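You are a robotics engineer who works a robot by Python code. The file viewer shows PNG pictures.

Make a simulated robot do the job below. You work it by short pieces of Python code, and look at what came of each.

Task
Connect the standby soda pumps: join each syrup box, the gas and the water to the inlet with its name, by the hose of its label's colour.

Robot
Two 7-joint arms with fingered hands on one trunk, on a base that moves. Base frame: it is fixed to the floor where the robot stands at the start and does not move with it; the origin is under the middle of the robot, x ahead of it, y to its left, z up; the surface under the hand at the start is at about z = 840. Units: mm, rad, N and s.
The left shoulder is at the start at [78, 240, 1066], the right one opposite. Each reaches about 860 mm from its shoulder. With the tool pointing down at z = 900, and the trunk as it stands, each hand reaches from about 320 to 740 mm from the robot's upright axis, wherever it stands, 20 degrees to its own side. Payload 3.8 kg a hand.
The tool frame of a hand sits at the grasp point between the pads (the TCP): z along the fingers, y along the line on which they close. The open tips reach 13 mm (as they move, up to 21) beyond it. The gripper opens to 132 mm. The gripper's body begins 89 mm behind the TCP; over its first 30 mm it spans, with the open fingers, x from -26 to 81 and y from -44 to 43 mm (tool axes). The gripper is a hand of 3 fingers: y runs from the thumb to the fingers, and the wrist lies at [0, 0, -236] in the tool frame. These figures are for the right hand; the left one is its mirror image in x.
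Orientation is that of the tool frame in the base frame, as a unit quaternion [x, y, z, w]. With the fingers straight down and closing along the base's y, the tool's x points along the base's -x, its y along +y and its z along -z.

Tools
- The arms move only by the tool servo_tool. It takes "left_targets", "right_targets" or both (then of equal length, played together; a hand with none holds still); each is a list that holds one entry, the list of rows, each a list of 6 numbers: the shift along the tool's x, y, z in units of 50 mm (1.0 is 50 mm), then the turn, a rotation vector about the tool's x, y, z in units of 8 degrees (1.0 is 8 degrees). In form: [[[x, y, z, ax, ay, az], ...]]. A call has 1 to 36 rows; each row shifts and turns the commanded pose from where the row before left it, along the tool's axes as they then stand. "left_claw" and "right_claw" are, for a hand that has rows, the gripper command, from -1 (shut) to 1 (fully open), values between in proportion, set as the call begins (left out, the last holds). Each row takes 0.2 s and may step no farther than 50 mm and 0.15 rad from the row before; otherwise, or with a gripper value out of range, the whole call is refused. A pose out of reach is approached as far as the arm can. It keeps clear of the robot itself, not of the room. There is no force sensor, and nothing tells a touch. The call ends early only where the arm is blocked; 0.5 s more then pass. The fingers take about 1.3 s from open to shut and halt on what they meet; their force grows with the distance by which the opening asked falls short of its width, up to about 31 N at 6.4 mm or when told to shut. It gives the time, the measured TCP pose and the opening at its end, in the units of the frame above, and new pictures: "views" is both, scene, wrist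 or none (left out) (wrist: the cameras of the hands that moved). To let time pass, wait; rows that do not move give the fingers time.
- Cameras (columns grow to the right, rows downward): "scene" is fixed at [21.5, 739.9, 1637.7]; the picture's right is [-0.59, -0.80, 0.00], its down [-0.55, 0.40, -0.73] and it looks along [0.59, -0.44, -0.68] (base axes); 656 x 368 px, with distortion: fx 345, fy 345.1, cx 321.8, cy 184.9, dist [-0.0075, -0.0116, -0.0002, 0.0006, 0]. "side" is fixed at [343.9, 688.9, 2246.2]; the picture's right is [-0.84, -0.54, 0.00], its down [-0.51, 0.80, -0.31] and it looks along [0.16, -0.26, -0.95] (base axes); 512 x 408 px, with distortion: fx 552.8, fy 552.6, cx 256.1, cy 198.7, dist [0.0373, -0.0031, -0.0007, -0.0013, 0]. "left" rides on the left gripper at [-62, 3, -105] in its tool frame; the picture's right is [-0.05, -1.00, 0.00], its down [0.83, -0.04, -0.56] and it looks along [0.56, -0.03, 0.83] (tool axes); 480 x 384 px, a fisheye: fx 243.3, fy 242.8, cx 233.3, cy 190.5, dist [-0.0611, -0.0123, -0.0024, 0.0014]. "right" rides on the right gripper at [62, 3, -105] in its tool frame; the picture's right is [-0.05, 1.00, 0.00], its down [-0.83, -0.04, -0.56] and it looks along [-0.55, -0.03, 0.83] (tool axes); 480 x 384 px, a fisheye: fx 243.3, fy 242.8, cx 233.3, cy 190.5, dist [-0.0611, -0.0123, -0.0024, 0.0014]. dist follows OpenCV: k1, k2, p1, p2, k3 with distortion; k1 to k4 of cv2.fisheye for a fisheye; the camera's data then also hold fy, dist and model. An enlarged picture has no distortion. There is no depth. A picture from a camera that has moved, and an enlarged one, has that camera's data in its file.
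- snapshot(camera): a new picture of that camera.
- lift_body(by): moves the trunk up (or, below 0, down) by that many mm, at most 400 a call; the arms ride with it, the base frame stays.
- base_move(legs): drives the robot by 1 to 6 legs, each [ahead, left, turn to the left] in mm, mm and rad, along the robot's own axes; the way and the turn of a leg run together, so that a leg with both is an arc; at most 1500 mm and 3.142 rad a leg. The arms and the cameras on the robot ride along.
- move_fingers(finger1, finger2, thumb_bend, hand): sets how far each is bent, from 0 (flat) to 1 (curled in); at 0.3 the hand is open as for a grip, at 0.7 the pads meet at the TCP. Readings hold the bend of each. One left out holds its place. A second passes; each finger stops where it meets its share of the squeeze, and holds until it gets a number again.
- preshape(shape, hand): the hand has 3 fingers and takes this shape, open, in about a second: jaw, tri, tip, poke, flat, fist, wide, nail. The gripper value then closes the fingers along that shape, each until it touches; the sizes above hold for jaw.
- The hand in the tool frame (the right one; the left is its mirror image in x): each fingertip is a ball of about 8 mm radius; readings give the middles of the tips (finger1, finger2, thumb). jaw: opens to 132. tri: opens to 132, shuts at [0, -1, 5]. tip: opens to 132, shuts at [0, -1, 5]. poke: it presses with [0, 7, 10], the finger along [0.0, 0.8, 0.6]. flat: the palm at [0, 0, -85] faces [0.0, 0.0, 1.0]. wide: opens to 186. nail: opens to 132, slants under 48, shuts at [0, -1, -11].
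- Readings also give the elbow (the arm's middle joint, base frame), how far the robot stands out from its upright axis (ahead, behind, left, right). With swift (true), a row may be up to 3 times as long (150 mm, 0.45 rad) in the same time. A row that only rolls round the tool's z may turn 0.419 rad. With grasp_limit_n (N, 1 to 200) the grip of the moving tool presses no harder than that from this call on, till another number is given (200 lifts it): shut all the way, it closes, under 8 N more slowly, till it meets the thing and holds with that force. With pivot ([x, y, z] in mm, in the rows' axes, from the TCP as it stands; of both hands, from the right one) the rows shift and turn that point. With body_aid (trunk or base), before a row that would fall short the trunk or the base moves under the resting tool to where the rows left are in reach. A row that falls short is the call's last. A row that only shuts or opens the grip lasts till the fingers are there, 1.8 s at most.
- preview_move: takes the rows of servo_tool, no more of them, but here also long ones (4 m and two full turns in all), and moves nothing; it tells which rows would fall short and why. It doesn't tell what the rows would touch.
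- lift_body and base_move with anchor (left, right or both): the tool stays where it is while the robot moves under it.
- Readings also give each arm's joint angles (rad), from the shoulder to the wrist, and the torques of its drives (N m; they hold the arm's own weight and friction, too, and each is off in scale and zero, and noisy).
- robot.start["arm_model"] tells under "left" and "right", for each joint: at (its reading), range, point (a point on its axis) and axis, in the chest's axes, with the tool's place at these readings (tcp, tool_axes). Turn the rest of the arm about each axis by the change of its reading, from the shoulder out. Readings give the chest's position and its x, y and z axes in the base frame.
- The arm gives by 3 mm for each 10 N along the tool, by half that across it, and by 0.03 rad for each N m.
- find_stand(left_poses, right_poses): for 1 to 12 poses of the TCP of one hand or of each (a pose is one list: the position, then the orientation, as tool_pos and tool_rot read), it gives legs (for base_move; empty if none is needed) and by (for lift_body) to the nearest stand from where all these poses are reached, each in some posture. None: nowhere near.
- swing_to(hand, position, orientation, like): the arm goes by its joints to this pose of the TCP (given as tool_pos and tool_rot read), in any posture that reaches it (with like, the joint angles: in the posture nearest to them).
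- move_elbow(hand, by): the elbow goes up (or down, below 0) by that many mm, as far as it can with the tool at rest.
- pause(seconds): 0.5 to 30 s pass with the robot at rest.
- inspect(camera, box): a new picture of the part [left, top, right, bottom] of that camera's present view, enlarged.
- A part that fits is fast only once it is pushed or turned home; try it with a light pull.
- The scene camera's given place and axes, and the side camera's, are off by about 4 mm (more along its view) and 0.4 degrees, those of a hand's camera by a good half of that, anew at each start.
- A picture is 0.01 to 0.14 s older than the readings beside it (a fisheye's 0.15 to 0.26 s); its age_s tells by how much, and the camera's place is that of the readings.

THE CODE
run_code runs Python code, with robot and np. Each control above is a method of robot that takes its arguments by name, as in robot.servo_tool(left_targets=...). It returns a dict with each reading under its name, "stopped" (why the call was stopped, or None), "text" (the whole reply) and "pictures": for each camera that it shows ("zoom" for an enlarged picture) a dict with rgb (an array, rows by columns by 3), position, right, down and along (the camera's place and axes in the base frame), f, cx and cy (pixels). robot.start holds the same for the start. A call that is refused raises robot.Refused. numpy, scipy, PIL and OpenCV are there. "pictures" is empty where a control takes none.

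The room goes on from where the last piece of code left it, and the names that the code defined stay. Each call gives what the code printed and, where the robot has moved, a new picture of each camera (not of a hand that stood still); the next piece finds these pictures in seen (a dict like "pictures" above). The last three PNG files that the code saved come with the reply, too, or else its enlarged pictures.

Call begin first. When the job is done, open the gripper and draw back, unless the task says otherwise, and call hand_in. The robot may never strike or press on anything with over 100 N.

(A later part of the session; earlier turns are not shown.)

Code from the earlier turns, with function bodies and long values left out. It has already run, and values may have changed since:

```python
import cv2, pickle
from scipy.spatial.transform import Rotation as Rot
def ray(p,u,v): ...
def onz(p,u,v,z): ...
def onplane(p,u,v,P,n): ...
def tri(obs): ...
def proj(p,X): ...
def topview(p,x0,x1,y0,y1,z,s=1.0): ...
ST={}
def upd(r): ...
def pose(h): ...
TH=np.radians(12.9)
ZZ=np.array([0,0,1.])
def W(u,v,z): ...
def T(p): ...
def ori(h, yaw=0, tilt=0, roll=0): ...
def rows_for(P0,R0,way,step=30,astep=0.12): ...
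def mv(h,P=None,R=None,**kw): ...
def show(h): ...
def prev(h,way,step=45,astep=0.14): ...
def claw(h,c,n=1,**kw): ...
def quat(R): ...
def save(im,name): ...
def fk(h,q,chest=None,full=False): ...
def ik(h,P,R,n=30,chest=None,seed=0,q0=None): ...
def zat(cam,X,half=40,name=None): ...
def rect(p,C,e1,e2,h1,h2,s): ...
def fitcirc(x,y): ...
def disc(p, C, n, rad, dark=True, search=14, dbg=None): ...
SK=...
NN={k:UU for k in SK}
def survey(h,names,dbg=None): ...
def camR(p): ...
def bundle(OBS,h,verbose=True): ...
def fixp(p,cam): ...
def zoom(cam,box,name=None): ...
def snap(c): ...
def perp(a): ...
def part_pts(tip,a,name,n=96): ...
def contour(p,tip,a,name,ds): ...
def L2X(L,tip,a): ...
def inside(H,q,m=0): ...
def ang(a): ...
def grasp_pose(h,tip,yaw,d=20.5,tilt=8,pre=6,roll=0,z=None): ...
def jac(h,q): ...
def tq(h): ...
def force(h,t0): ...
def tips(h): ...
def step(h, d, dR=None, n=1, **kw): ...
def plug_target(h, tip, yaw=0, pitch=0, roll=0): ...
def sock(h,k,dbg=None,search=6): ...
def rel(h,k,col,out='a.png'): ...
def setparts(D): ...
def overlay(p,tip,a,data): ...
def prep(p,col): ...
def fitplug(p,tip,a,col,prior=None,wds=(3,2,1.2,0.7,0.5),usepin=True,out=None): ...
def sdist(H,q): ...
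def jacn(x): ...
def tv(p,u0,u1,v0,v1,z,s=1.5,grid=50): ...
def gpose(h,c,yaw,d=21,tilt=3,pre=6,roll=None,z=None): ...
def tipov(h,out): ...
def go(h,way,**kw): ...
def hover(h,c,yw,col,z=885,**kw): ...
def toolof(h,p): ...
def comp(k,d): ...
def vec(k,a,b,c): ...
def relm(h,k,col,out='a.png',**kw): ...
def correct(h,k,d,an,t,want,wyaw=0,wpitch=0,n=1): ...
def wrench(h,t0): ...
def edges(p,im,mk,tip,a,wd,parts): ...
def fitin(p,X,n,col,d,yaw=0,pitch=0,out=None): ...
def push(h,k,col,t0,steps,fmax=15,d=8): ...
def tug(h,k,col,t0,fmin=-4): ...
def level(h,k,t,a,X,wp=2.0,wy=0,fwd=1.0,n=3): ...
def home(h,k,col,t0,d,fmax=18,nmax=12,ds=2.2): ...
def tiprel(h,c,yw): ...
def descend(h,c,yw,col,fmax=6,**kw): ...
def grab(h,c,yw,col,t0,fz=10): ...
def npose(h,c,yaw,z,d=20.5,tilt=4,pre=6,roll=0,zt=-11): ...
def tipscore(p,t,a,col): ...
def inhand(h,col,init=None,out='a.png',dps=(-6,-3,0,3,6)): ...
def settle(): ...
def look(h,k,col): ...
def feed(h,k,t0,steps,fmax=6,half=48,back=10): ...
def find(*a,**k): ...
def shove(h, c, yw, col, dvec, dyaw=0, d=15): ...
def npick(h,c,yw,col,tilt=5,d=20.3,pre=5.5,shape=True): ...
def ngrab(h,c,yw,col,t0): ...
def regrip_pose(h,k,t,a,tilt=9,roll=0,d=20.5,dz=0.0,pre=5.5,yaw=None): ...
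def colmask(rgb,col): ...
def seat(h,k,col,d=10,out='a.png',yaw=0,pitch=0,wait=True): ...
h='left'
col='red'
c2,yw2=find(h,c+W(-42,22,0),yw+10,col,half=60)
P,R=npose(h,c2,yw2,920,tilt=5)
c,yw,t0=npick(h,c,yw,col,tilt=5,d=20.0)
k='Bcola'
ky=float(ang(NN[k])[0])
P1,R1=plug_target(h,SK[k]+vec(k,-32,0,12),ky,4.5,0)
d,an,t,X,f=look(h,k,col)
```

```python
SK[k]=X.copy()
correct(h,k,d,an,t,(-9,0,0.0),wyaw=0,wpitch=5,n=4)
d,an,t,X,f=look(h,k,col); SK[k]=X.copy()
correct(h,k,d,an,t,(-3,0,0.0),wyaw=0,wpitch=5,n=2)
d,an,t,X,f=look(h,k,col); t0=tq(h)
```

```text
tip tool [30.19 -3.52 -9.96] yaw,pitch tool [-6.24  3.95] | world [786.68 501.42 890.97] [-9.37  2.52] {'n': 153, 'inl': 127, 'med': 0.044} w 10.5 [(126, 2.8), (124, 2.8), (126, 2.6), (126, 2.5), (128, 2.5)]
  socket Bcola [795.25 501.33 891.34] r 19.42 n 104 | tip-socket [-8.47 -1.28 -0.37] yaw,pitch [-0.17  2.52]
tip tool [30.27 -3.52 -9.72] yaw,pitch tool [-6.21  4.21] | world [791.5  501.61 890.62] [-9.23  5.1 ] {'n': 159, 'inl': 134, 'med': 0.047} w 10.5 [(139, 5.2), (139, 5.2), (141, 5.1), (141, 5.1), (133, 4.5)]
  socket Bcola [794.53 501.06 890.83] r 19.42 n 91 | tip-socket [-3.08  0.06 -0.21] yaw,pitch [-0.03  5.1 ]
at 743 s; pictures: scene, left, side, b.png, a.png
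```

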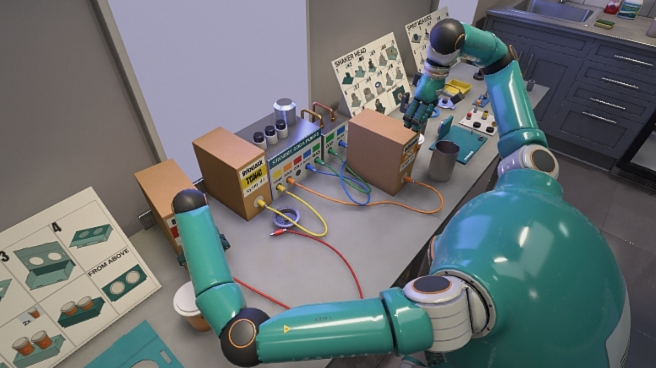

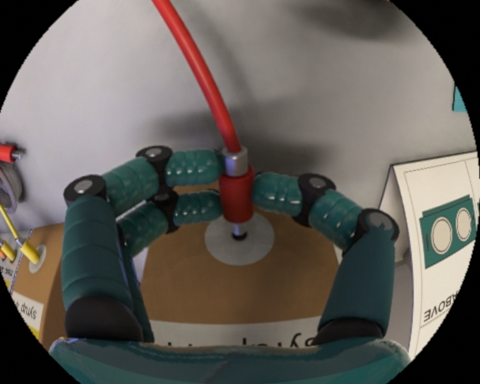

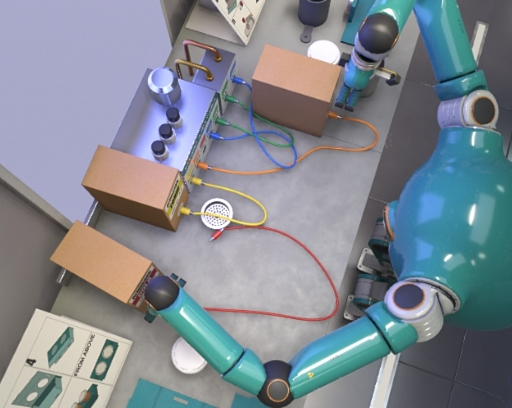

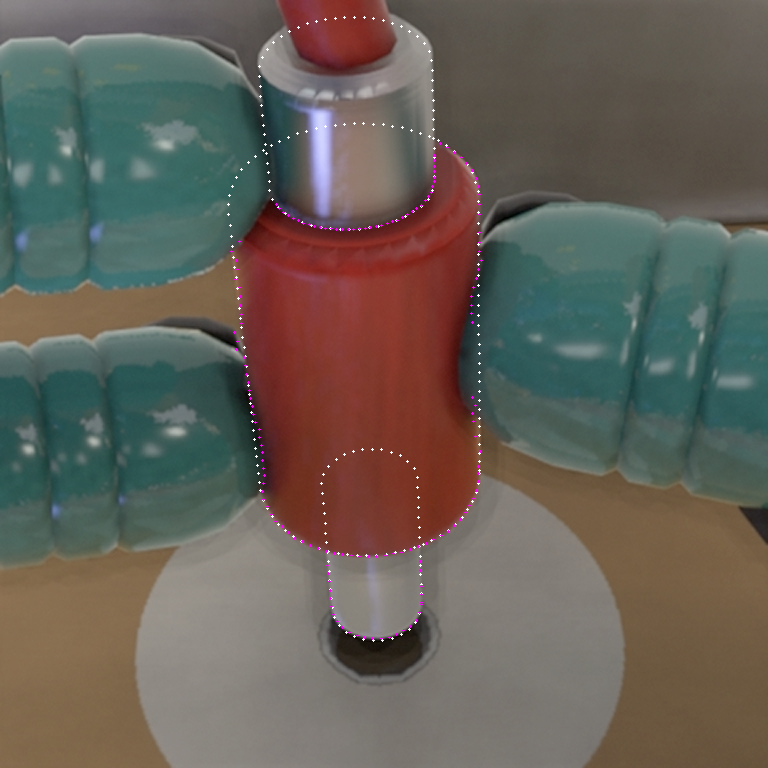

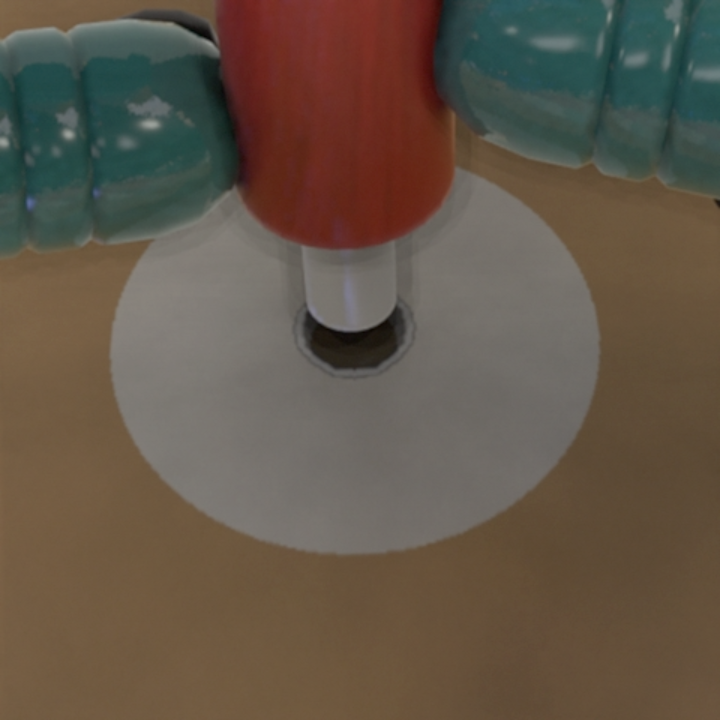

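```python
SK[k]=X.copy()
step(h,vec(k,1.0,0,0.2)); t0=tq(h)
F=feed(h,k,t0,[(2,0,0),(2,0,0),(2,0,0.1),(2,0,0.1),(1.5,0,0.1),(1.2,0,0.1)],fmax=4.5)
t,a,X=seat(h,k,col,7,pitch=4)
```

```text
[767.24 506.5  876.9 ] F [0.25 0.06 0.13] w 10.4
[769.32 507.05 876.3 ] F [0.62 0.59 0.49] w 10.4
[770.78 506.71 876.7 ] F [2.07 0.86 0.26] w 10.1
[772.07 507.44 875.8 ] F [3.54 1.   1.  ] w 10.2
[773.14 507.61 876.  ] F [3.59 0.92 0.85] w 10.2
[775.2  506.32 876.  ] F [4.71 0.4  0.49] w 10.2
seat Bcola X [794.71 502.62 889.9 ] (19.32, 66) DEPTH,yaw,pitch,off [ 6.89 -0.86  5.43  0.24  0.03] {'n': 134, 'inl': 107} [(6.9, 5.4, 107), (6.9, 5.4, 106), (6.9, 5.4, 109), (6.9, 5.4, 107), (6.9, 5.4, 107), (6.9, 5.4, 108)]
   fingertips rel. body centre (in,left,up) [[-16.7, -12.3, -2.5], [7.1, -13.1, -0.4], [-2.5, 14.7, 0.4]]
at 747 s; pictures: scene, left, side, a.png
```

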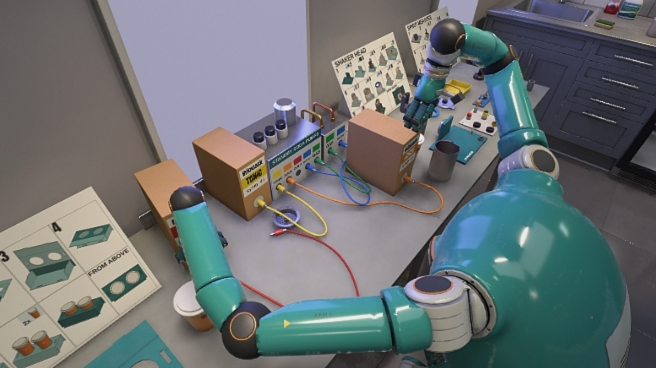

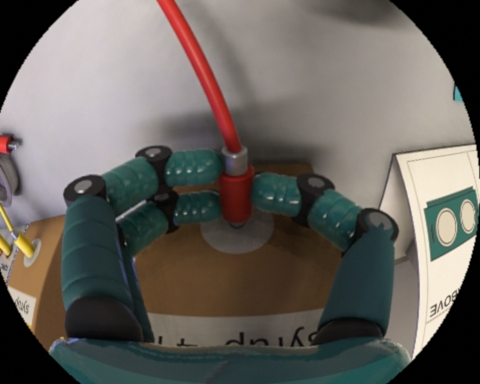

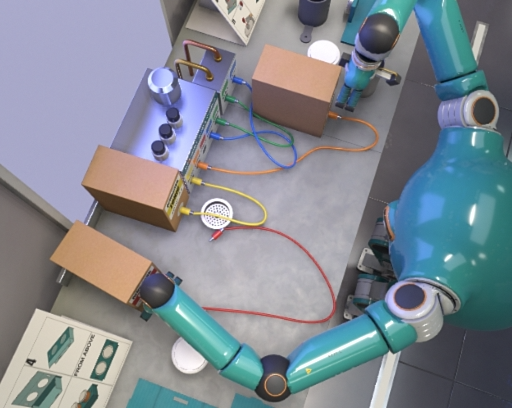

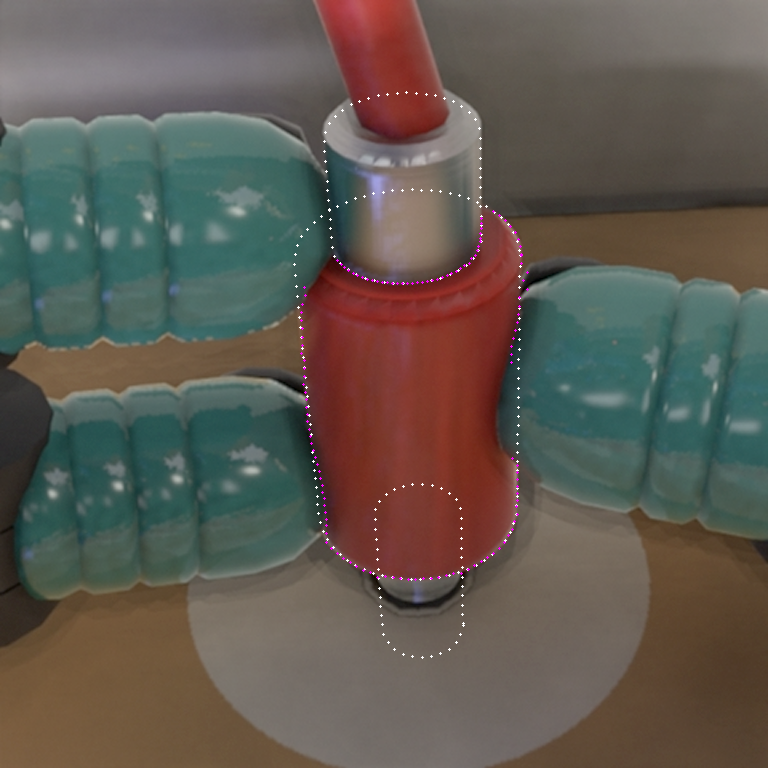

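```python
claw(h,-0.64,3,grasp_limit_n=200)
t,a,X=seat(h,k,col,7,pitch=4,out='b.png')
regrip_pose(h,k,t,a,tilt=14.5,roll=0,yaw=ky)
t,a,X=seat(h,k,col,7,pitch=4)
```

```text
seat Bcola X [795.18 500.75 891.6 ] (19.16, 81) DEPTH,yaw,pitch,off [6.68 0.01 5.16 0.06 0.11] {'n': 164, 'inl': 153} [(6.7, 5.2, 153), (6.7, 5.2, 153), (6.7, 5.2, 153), (6.7, 5.2, 153), (6.7, 5.2, 153), (6.7, 5.2, 153)]
   fingertips rel. body centre (in,left,up) [[-13.7, -17.7, -3.4], [8.9, -20.7, -0.3], [2.1, 21.6, 0.6]]
regrip move [-6.14 -1.86  0.77] [-2.31 -4.74  0.76]
seat Bcola X [796.04 501.38 891.71] (19.05, 97) DEPTH,yaw,pitch,off [ 7.26 -0.09  5.86  0.04 -0.02] {'n': 153, 'inl': 133} [(7.2, 5.8, 132), (7.3, 5.9, 135), (7.3, 5.9, 132), (7.3, 5.9, 132), (7.2, 5.8, 130), (7.2, 5.8, 131)]
   fingertips rel. body centre (in,left,up) [[-21.5, -20.7, -2.5], [0.8, -23.2, 2.6], [-6.9, 19.0, 1.7]]
at 751 s; pictures: scene, left, side, b.png, a.png
```

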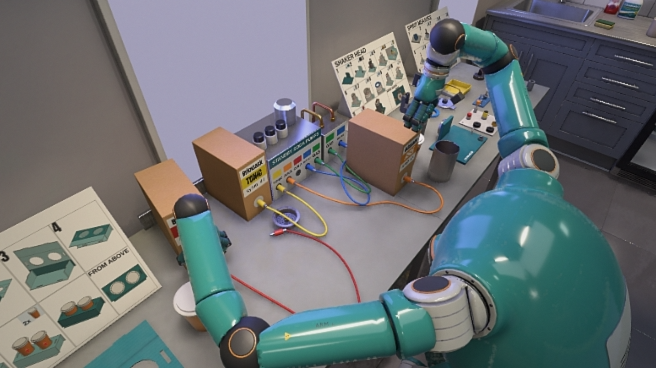

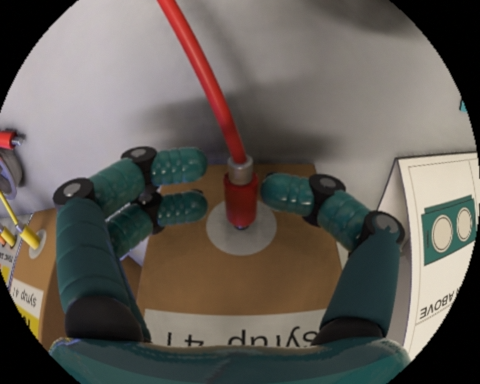

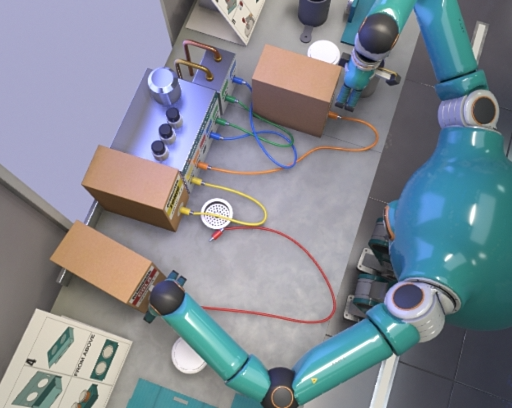

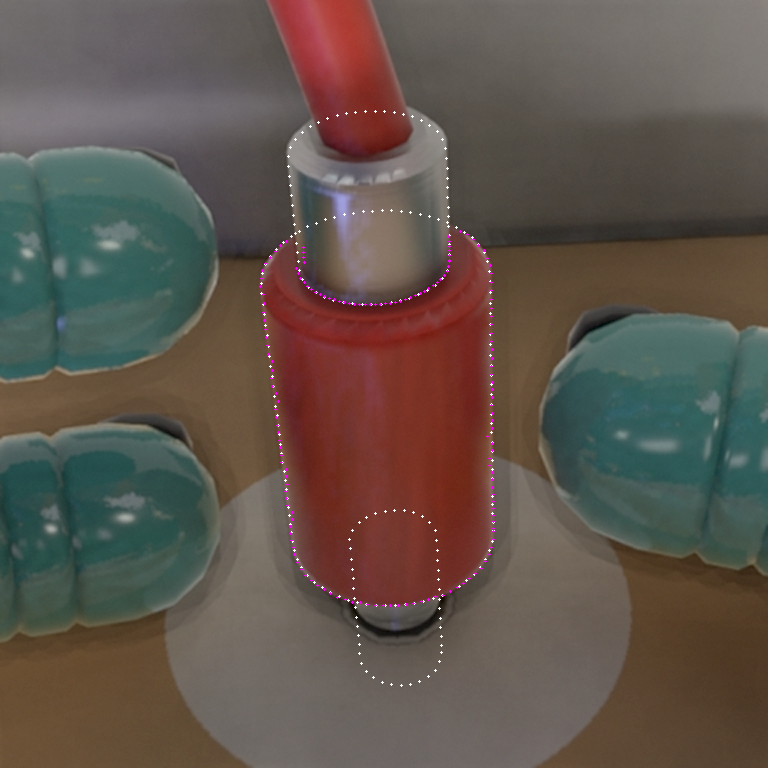

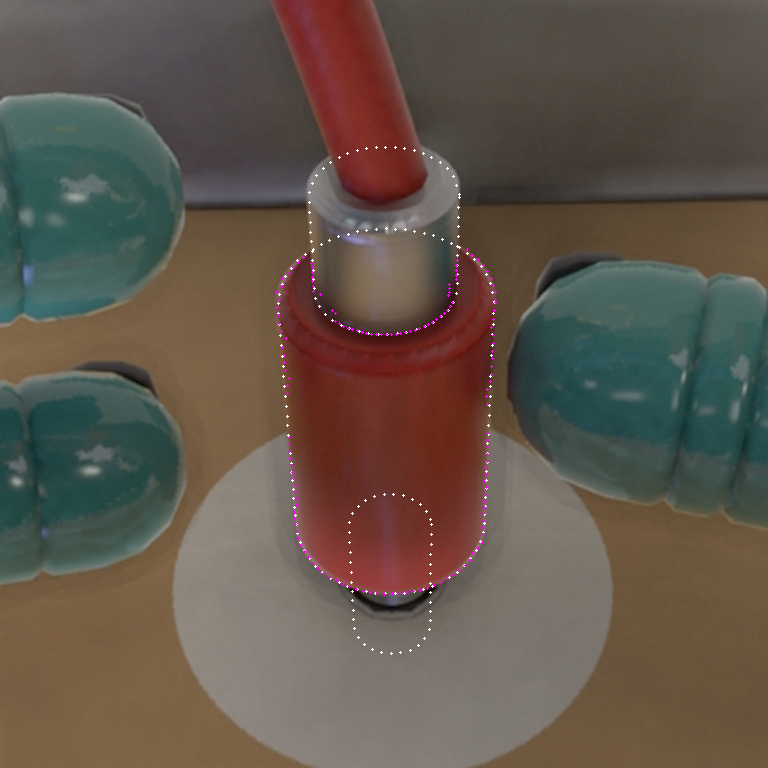

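```python
step(h,vec(k,1.0,1.2,-0.8))
t0=tq(h); claw(h,-1,3,grasp_limit_n=200); print(ST['left_gripper_width'],comp(k,W(*force(h,t0))))
t,a,X=seat(h,k,col,7,pitch=4,out='b.png')
level(h,k,t,a,X,wp=2.0,fwd=1.0); print(comp(k,W(*force(h,t0))))
t,a,X=home(h,k,col,t0,13,fmax=13,nmax=6)
```

```text
8.2 [-0.98  0.2   0.3 ]
seat Bcola X [795.6  503.2  892.33] (19.17, 68) DEPTH,yaw,pitch,off [6.93 0.36 4.06 0.07 0.04] {'n': 121, 'inl': 97} [(6.9, 4.0, 97), (6.9, 4.0, 96), (6.9, 4.1, 98), (6.9, 4.0, 97), (6.9, 4.0, 97), (6.9, 4.0, 97)]
   fingertips rel. body centre (in,left,up) [[-19.8, -9.8, -4.5], [3.3, -11.6, 1.9], [-6.2, 14.6, 0.4]]
level [0.52 0.16 0.89] [0.36 4.06]
[ 0.68  0.23 -0.4 ]
[771.9  506.25 877.4 ] F [ 2.66 -0.2  -0.42] w 8.3
[772.61 506.19 878.5 ] F [ 5.01  0.64 -0.28] w 8.3
[773.08 505.57 877.5 ] F [ 6.84  0.21 -0.58] w 8.3
[776.69 505.67 877.6 ] F [ 6.83 -0.1  -0.71] w 8.9
[779.07 505.74 877.7 ] F [ 6.85 -0.6  -0.49] w 8.9
[779.41 505.87 878.  ] F [10.24  0.44 -0.42] w 8.8
seat Bcola X [796.44 502.47 890.22] (18.98, 55) DEPTH,yaw,pitch,off [13.92 -0.24  1.7   0.09  0.05] {'n': 123, 'inl': 96} [(13.9, 1.7, 95), (13.9, 1.7, 94), (13.9, 1.7, 96), (13.9, 1.7, 96), (13.9, 1.7, 96), (13.9, 1.7, 94)]
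   fingertips rel. body centre (in,left,up) [[-19.2, -9.4, -3.9], [3.1, -11.8, 1.1], [-4.8, 14.8, 1.1]]
at 758 s; pictures: scene, left, side, b.png, a.png
```

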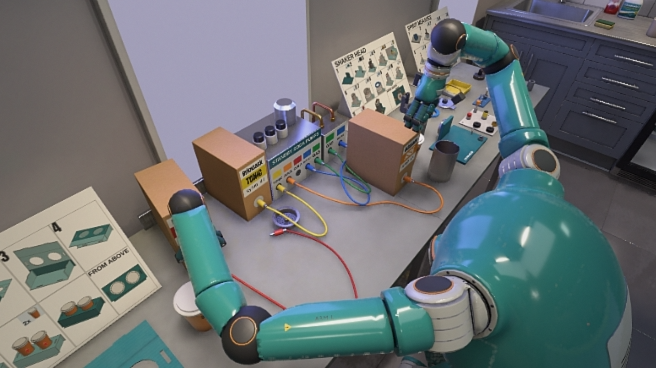

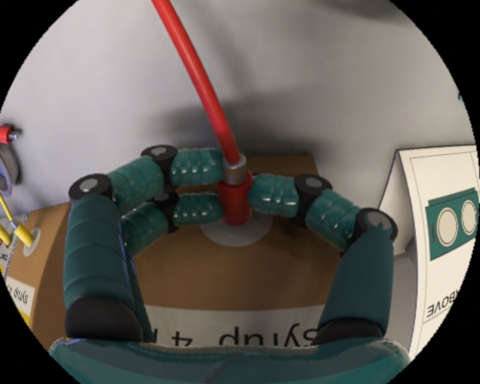

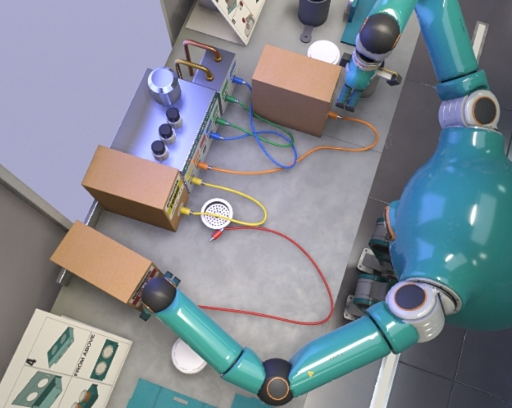

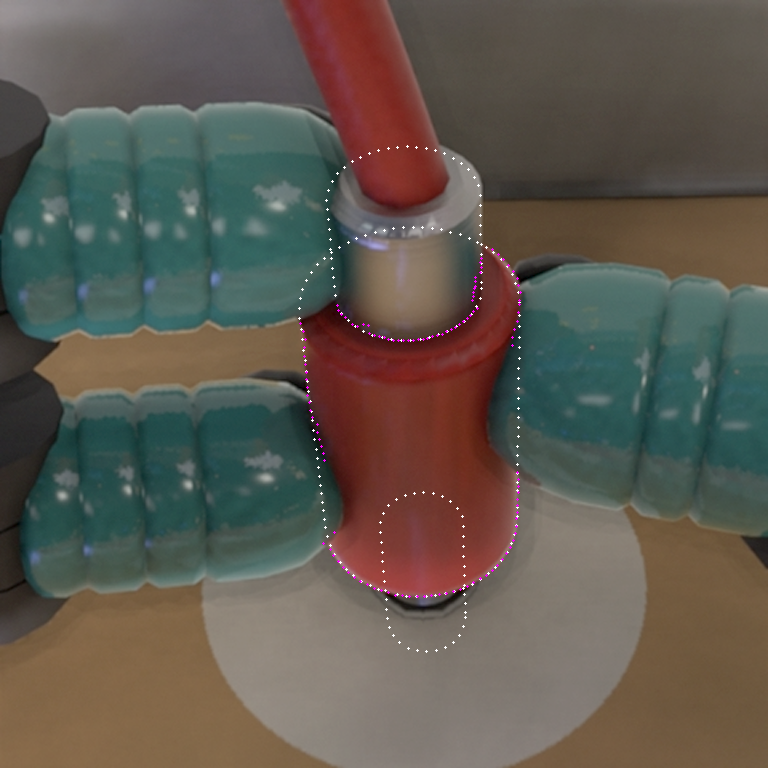

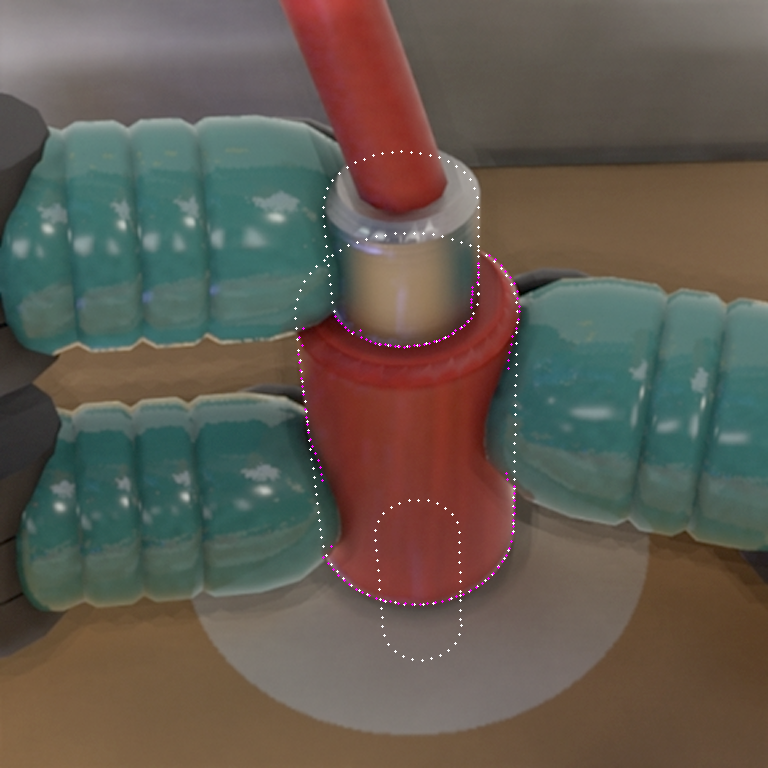

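```python
SK[k]=X.copy()
step(h,vec(k,1.0,0,0)); print(T(pose(h)[0]),comp(k,W(*force(h,t0))))
tug(h,k,col,t0)
step(h,vec(k,-8,0,40),n=2)
t,a,X=seat(h,k,col,13)
```

```text
[779.62 505.92 878.1 ] [11.26  0.53 -0.01]
  tug [779.19 505.81 878.2 ] [ 6.13  0.24 -0.3 ]
  tug [778.73 505.61 878.8 ] [1.53 0.57 0.38]
  tug [778.51 505.56 879.  ] [-1.63  0.78  0.53]
  tug [778.2  505.53 879.1 ] [-4.94  0.07 -0.25]
seat Bcola X [794.65 501.24 889.85] (19.61, 55) DEPTH,yaw,pitch,off [14.11 -0.27  1.36  0.09  0.03] {'n': 123, 'inl': 93} [(14.1, 1.4, 92), (14.1, 1.4, 92), (14.1, 1.4, 92), (14.1, 1.4, 92), (14.1, 1.4, 92), (14.1, 1.4, 93)]
   fingertips rel. body centre (in,left,up) [[-20.5, -8.3, -3.7], [3.0, -12.1, 1.4], [-6.9, 14.2, 0.4]]
seat Bcola X [795.99 502.17 890.05] (19.37, 93) DEPTH,yaw,pitch,off [13.95  0.11  2.49  0.05  0.05] {'n': 163, 'inl': 154} [(14.0, 2.5, 152), (14.0, 2.5, 154), (14.0, 2.5, 154), (14.0, 2.5, 156), (14.0, 2.5, 152), (14.0, 2.5, 157)]
   fingertips rel. body centre (in,left,up) [[-28.6, -17.4, 36.5], [-5.2, -19.7, 41.9], [-12.8, 22.4, 39.1]]
at 764 s; pictures: scene, left, side, b.png, a.png
```

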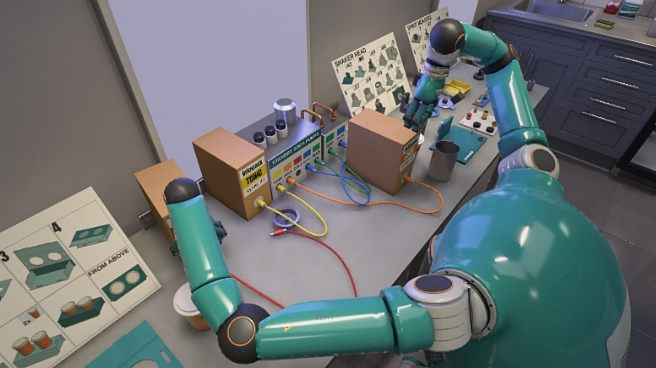

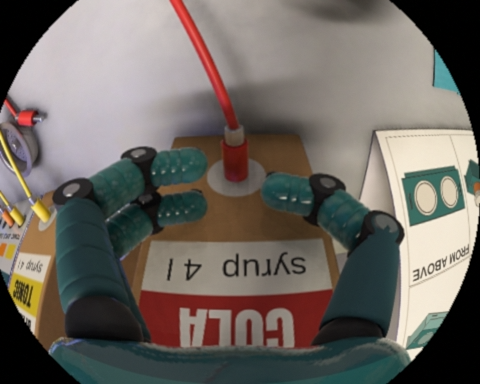

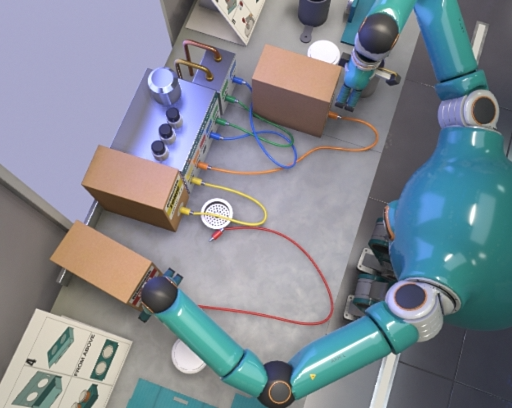

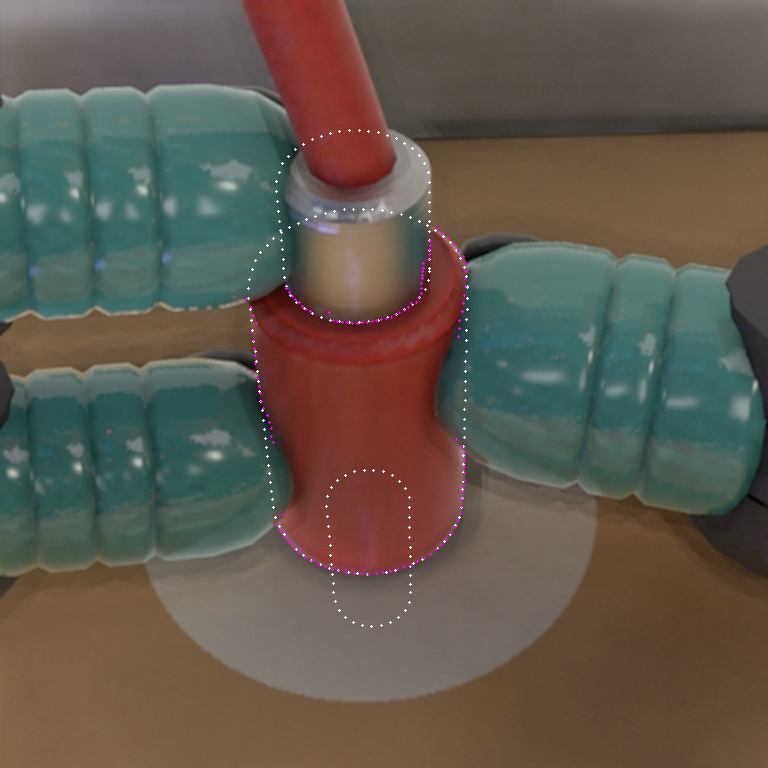

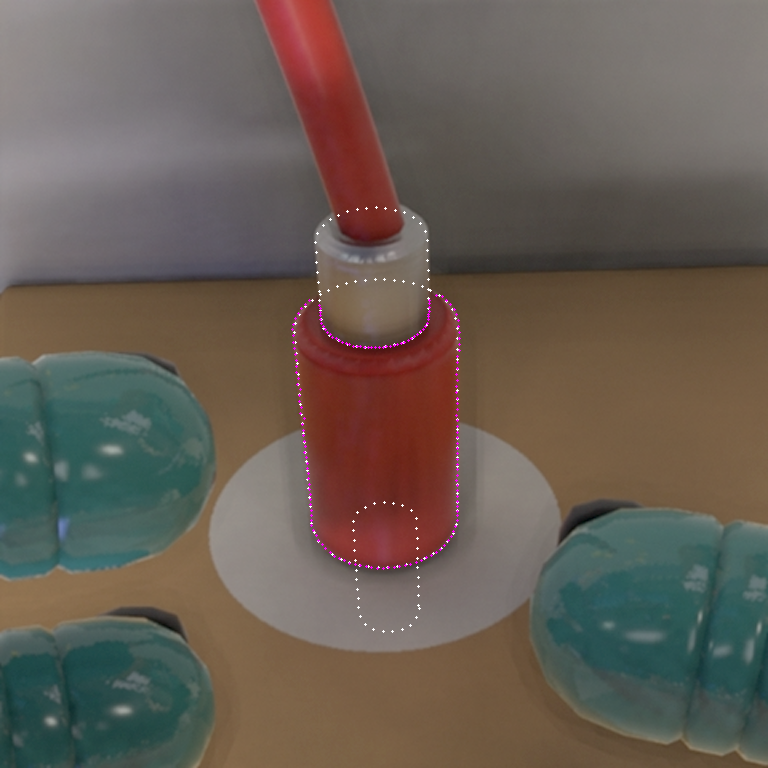

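```python
go(h,[(W(740,490,960),ori(h,-10,10,0)),(W(680,380,960),ori(h,20,5,0))],step=25,astep=0.12)
upd(robot.preshape(shape='jaw',hand=h)); claw(h,-0.62,5)
mv(h,W(695,305,915),ori(h,55,3,0),step=20,astep=0.12); settle()
p=snap(h); save(tv(p,560,800,160,420,850,3),'b.png')
c,yw=find(h,W(698,303,851.5),62,col,half=50)
```

```text
left uvz [677.77 379.67 961.4 ] zaxis [ 0.08  0.04 -1.  ] w 24.6 q [ 1.83  1.26 -0.94  1.73  1.62 -1.83 -0.31] elb [ 468.84  583.25 1108.8 ]
left uvz [692.36 303.18 913.5 ] zaxis [ 0.03  0.04 -1.  ] w 25.8 q [ 1.84  1.02 -1.    1.62  1.55 -1.81  0.4 ] elb [ 509.72  527.01 1085.3 ]
found red centre [706.06 304.31 851.5 ] fit z 850.5 yaw,pitch [63.25 -0.53] {'n': 168, 'inl': 147, 'med': 0.025}
at 773 s; pictures: scene, left, side, b.png, a.png
```

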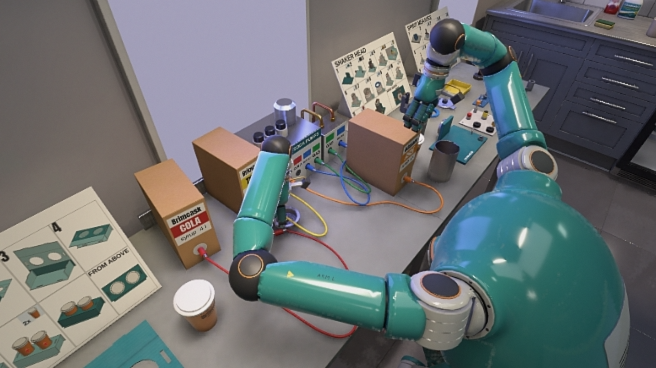

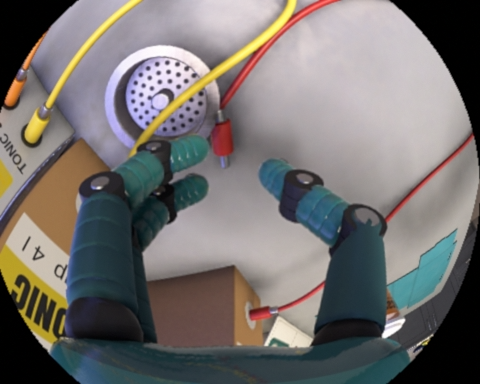

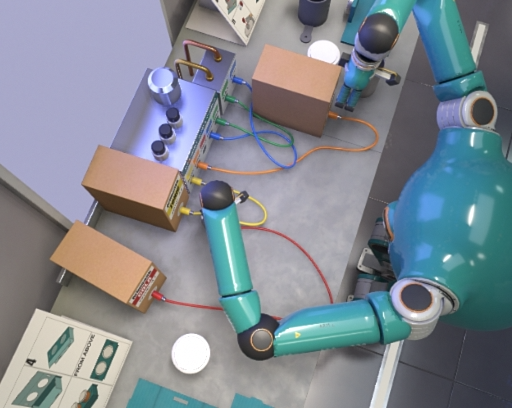

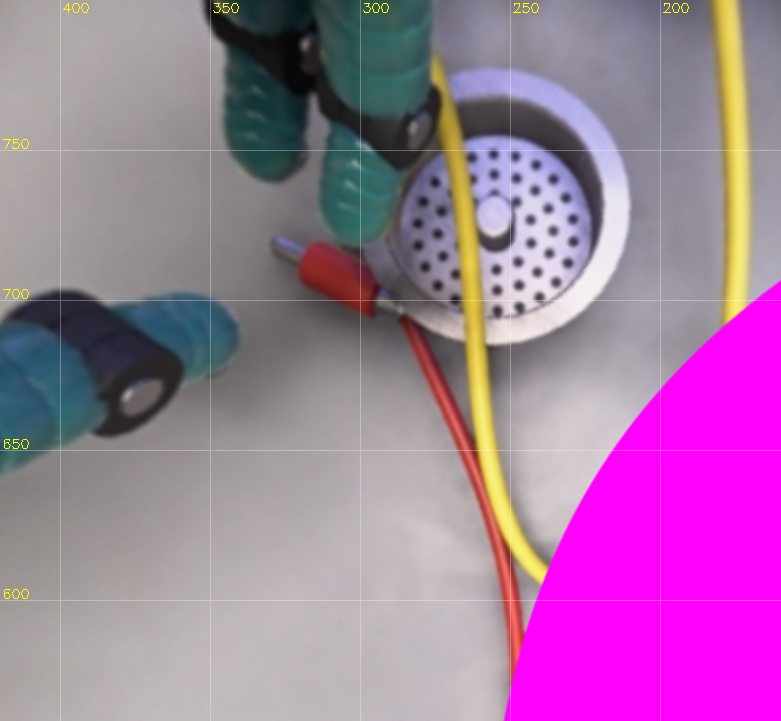

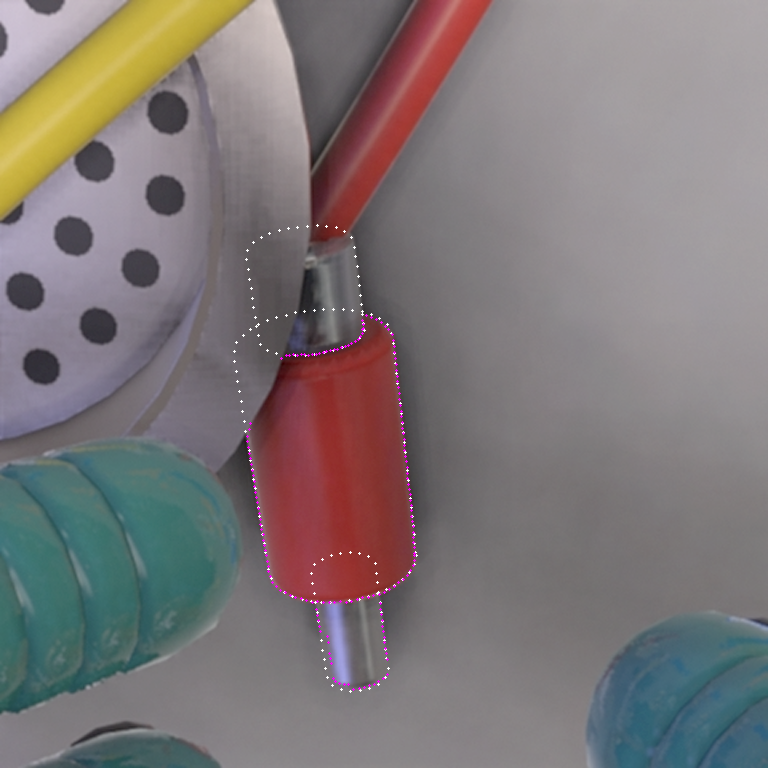

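```python
a=Rot.from_euler('z',TH+np.radians(yw)).apply([1,0,0]); e=np.cross(ZZ,a)
P=c+33*a+2*e; R=ori(h,yw,0,0)
P[2]=885; mv(h,P,R,step=15,quiet=True); settle()
c,yw=find(h,c,yw,col,half=55); P=c+33*a+2*e; P[2]=858; mv(h,P,R,step=8); t0=tq(h); settle()
find(h,c,yw,col,half=60); tiprel(h,c,yw); save(cv2.resize(snap(h)['rgb'],None,fx=2,fy=2),'b.png')
```

```text
found red centre [706.96 305.83 851.5 ] fit z 850.6 yaw,pitch [63.37  0.14] {'n': 183, 'inl': 174, 'med': 0.026}
left uvz [719.59 334.29 858.6 ] zaxis [ 0. -0. -1.] w 25.8 q [ 1.73  1.03 -1.02  1.51  1.5  -1.69  0.39] elb [ 501.35  536.62 1057.9 ]
found red centre [706.45 304.75 851.5 ] fit z 849.0 yaw,pitch [63.32 -0.12] {'n': 180, 'inl': 174, 'med': 0.016}
tips rel. body centre (along,left,up) [[19.7, -19.6, 2.6], [43.4, -18.7, 1.6], [31.4, 22.5, 3.8]]
at 777 s; pictures: scene, left, side, a.png, b.png
```

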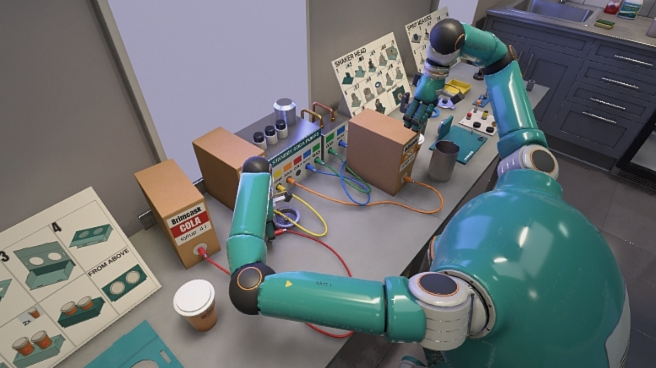

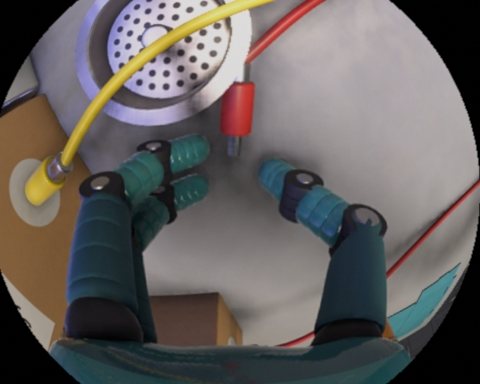

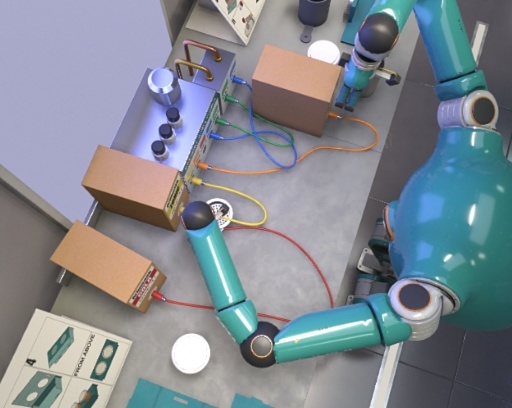

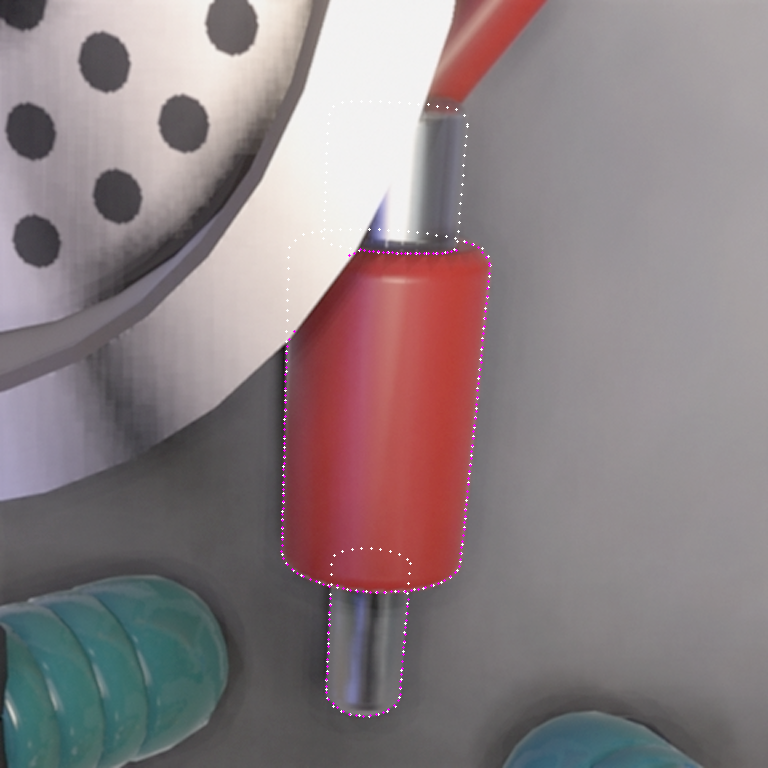

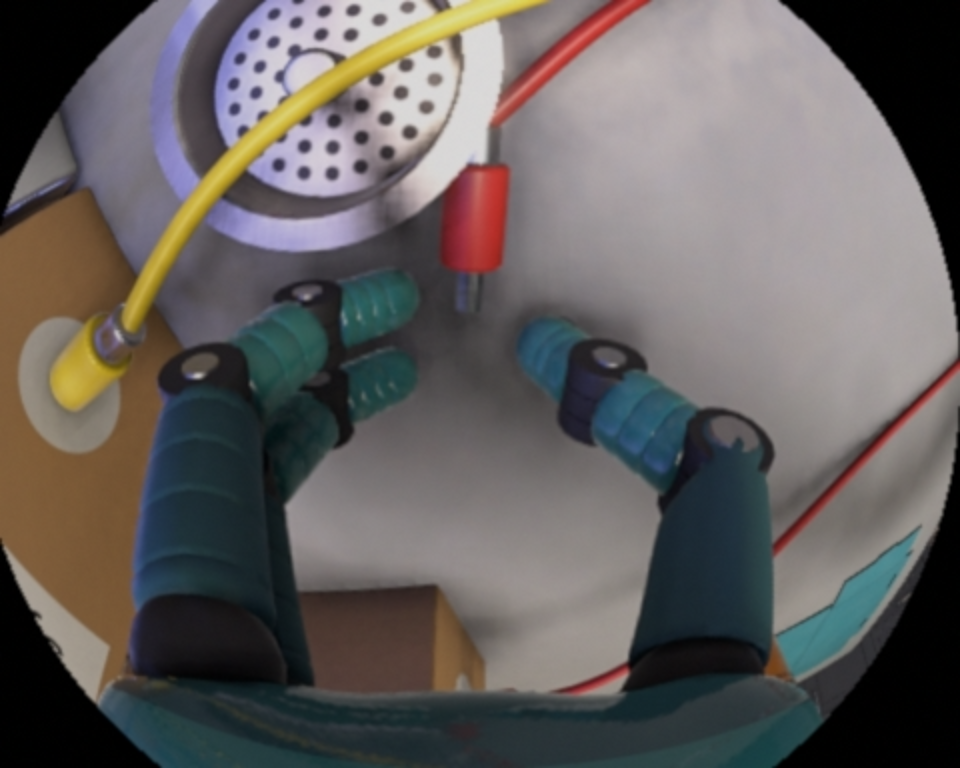

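```python
step(h,[0,0,-2.2]); print(force(h,t0),tips(h)[:,2])
piv=c-22*a; P0,R0_=pose(h); way=[]
for g in (15,30,45,62):
    Rz=Rot.from_euler('z',np.radians(g)); Pn=piv+Rz.apply(P0-piv); Pn[2]=P0[2]; way.append((Pn,Rz.as_matrix()@R0_))
go(h,way,step=6,astep=0.08); print(force(h,t0))
step(h,[0,0,45],n=2)
Rz=Rot.from_euler('z',np.radians(50)); c,yw=find(h,piv+Rz.apply(c-piv),yw+50,col,half=60); yw%=360
p=snap(h); save(tv(p,560,800,160,420,850,3),'b.png')
```

```text
[ 0.03  0.13 -0.07] [852.4  851.38 853.51]
left uvz [664.54 329.97 856.8 ] zaxis [ 0.   -0.01 -1.  ] w 25.8 q [ 1.64  1.12 -0.97  1.77  1.52 -1.7   1.62] elb [ 483.25  567.33 1053.3 ]
[-0.21  0.38 -0.8 ]
found red centre [691.41 308.19 851.5 ] fit z 850.4 yaw,pitch [124.55  -0.2 ] {'n': 196, 'inl': 187, 'med': 0.023}
at 783 s; pictures: scene, left, side, a.png, b.png
```

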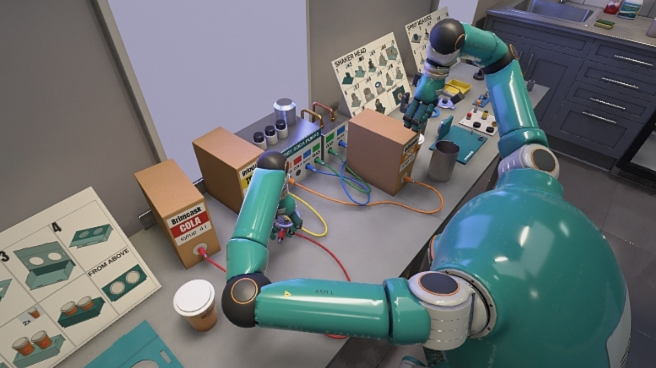

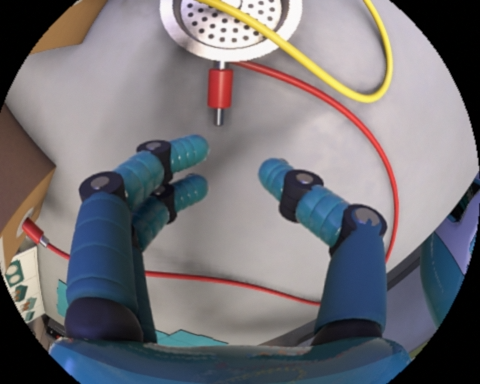

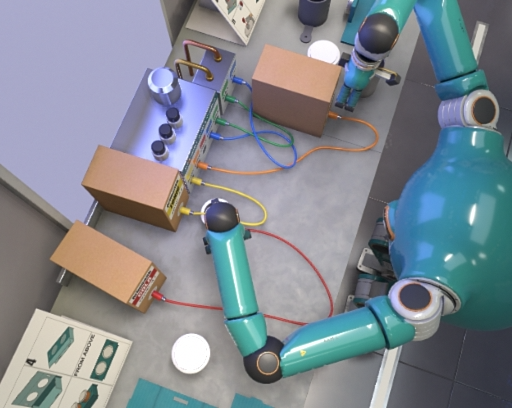

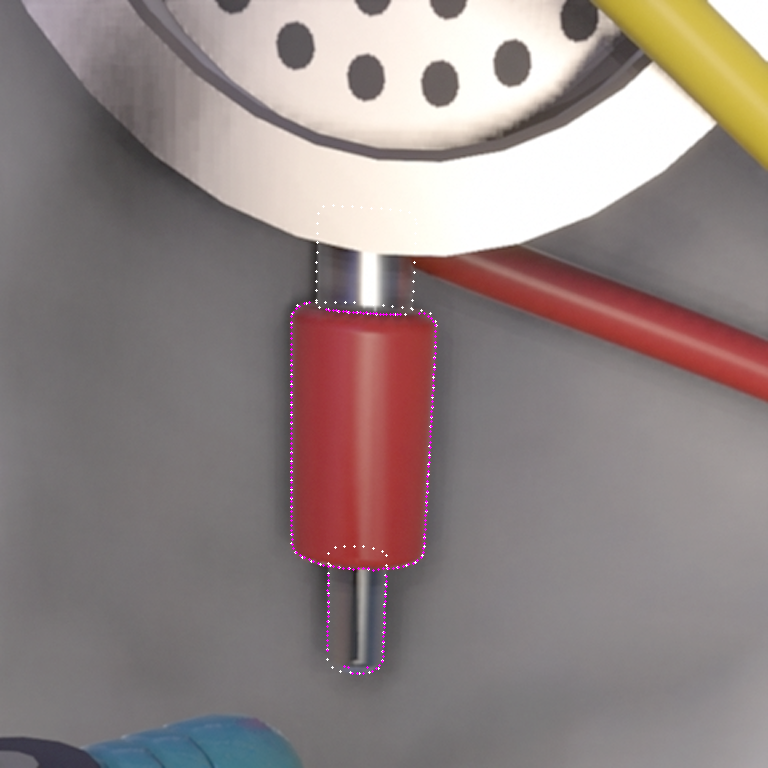

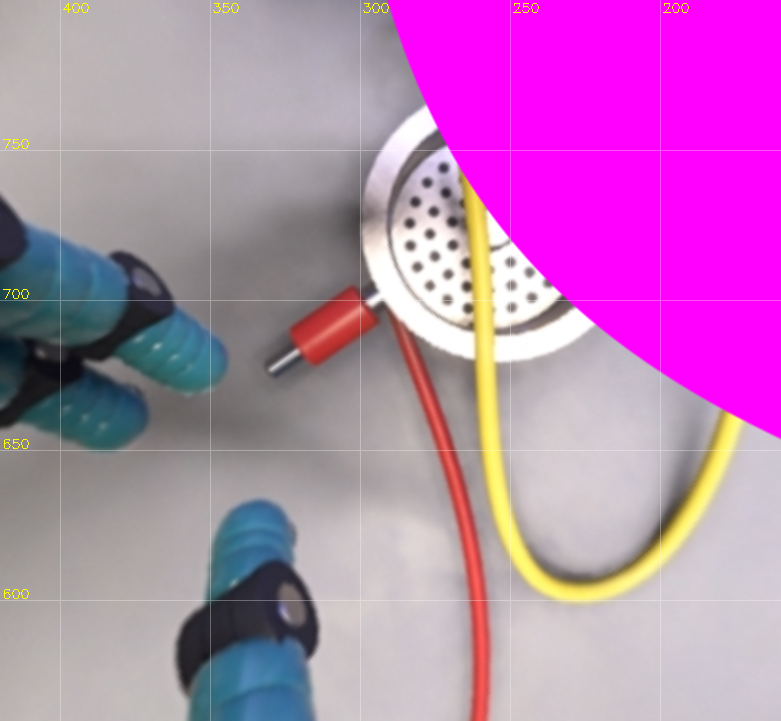

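```python
claw(h,-0.64,2)
P,R=gpose(h,c,yw,z=885,d=8.5,tilt=0,pre=0); mv(h,P,R,step=15,quiet=True)
c,yw=find(h,c,yw,col,half=55); yw%=360
P,R=gpose(h,c,yw,z=862,d=8.5,tilt=0,pre=0); mv(h,P,R,step=8,quiet=True); t0=tq(h)
for i in range(7):
    step(h,[0,0,-1.5]); F=force(h,t0)
    if F[2]<-2.5: break
print('down',T(pose(h)[0]),F); settle(); find(h,c,yw,col,half=60); tiprel(h,c,yw)
```

```text
found red centre [694.17 307.94 851.5 ] fit z 848.9 yaw,pitch [124.55  -0.41] {'n': 196, 'inl': 182, 'med': 0.022}
down [689.27 312.1  855.8 ] [ 0.5  -0.53 -3.22]
found red centre [693.58 307.65 851.5 ] fit z 848.9 yaw,pitch [124.72  -0.02] {'n': 185, 'inl': 164, 'med': 0.023}
tips rel. body centre (along,left,up) [[-6.6, -20.2, -0.3], [17.1, -21.1, -0.4], [5.4, 20.9, -1.7]]
at 790 s; pictures: scene, left, side, a.png
```

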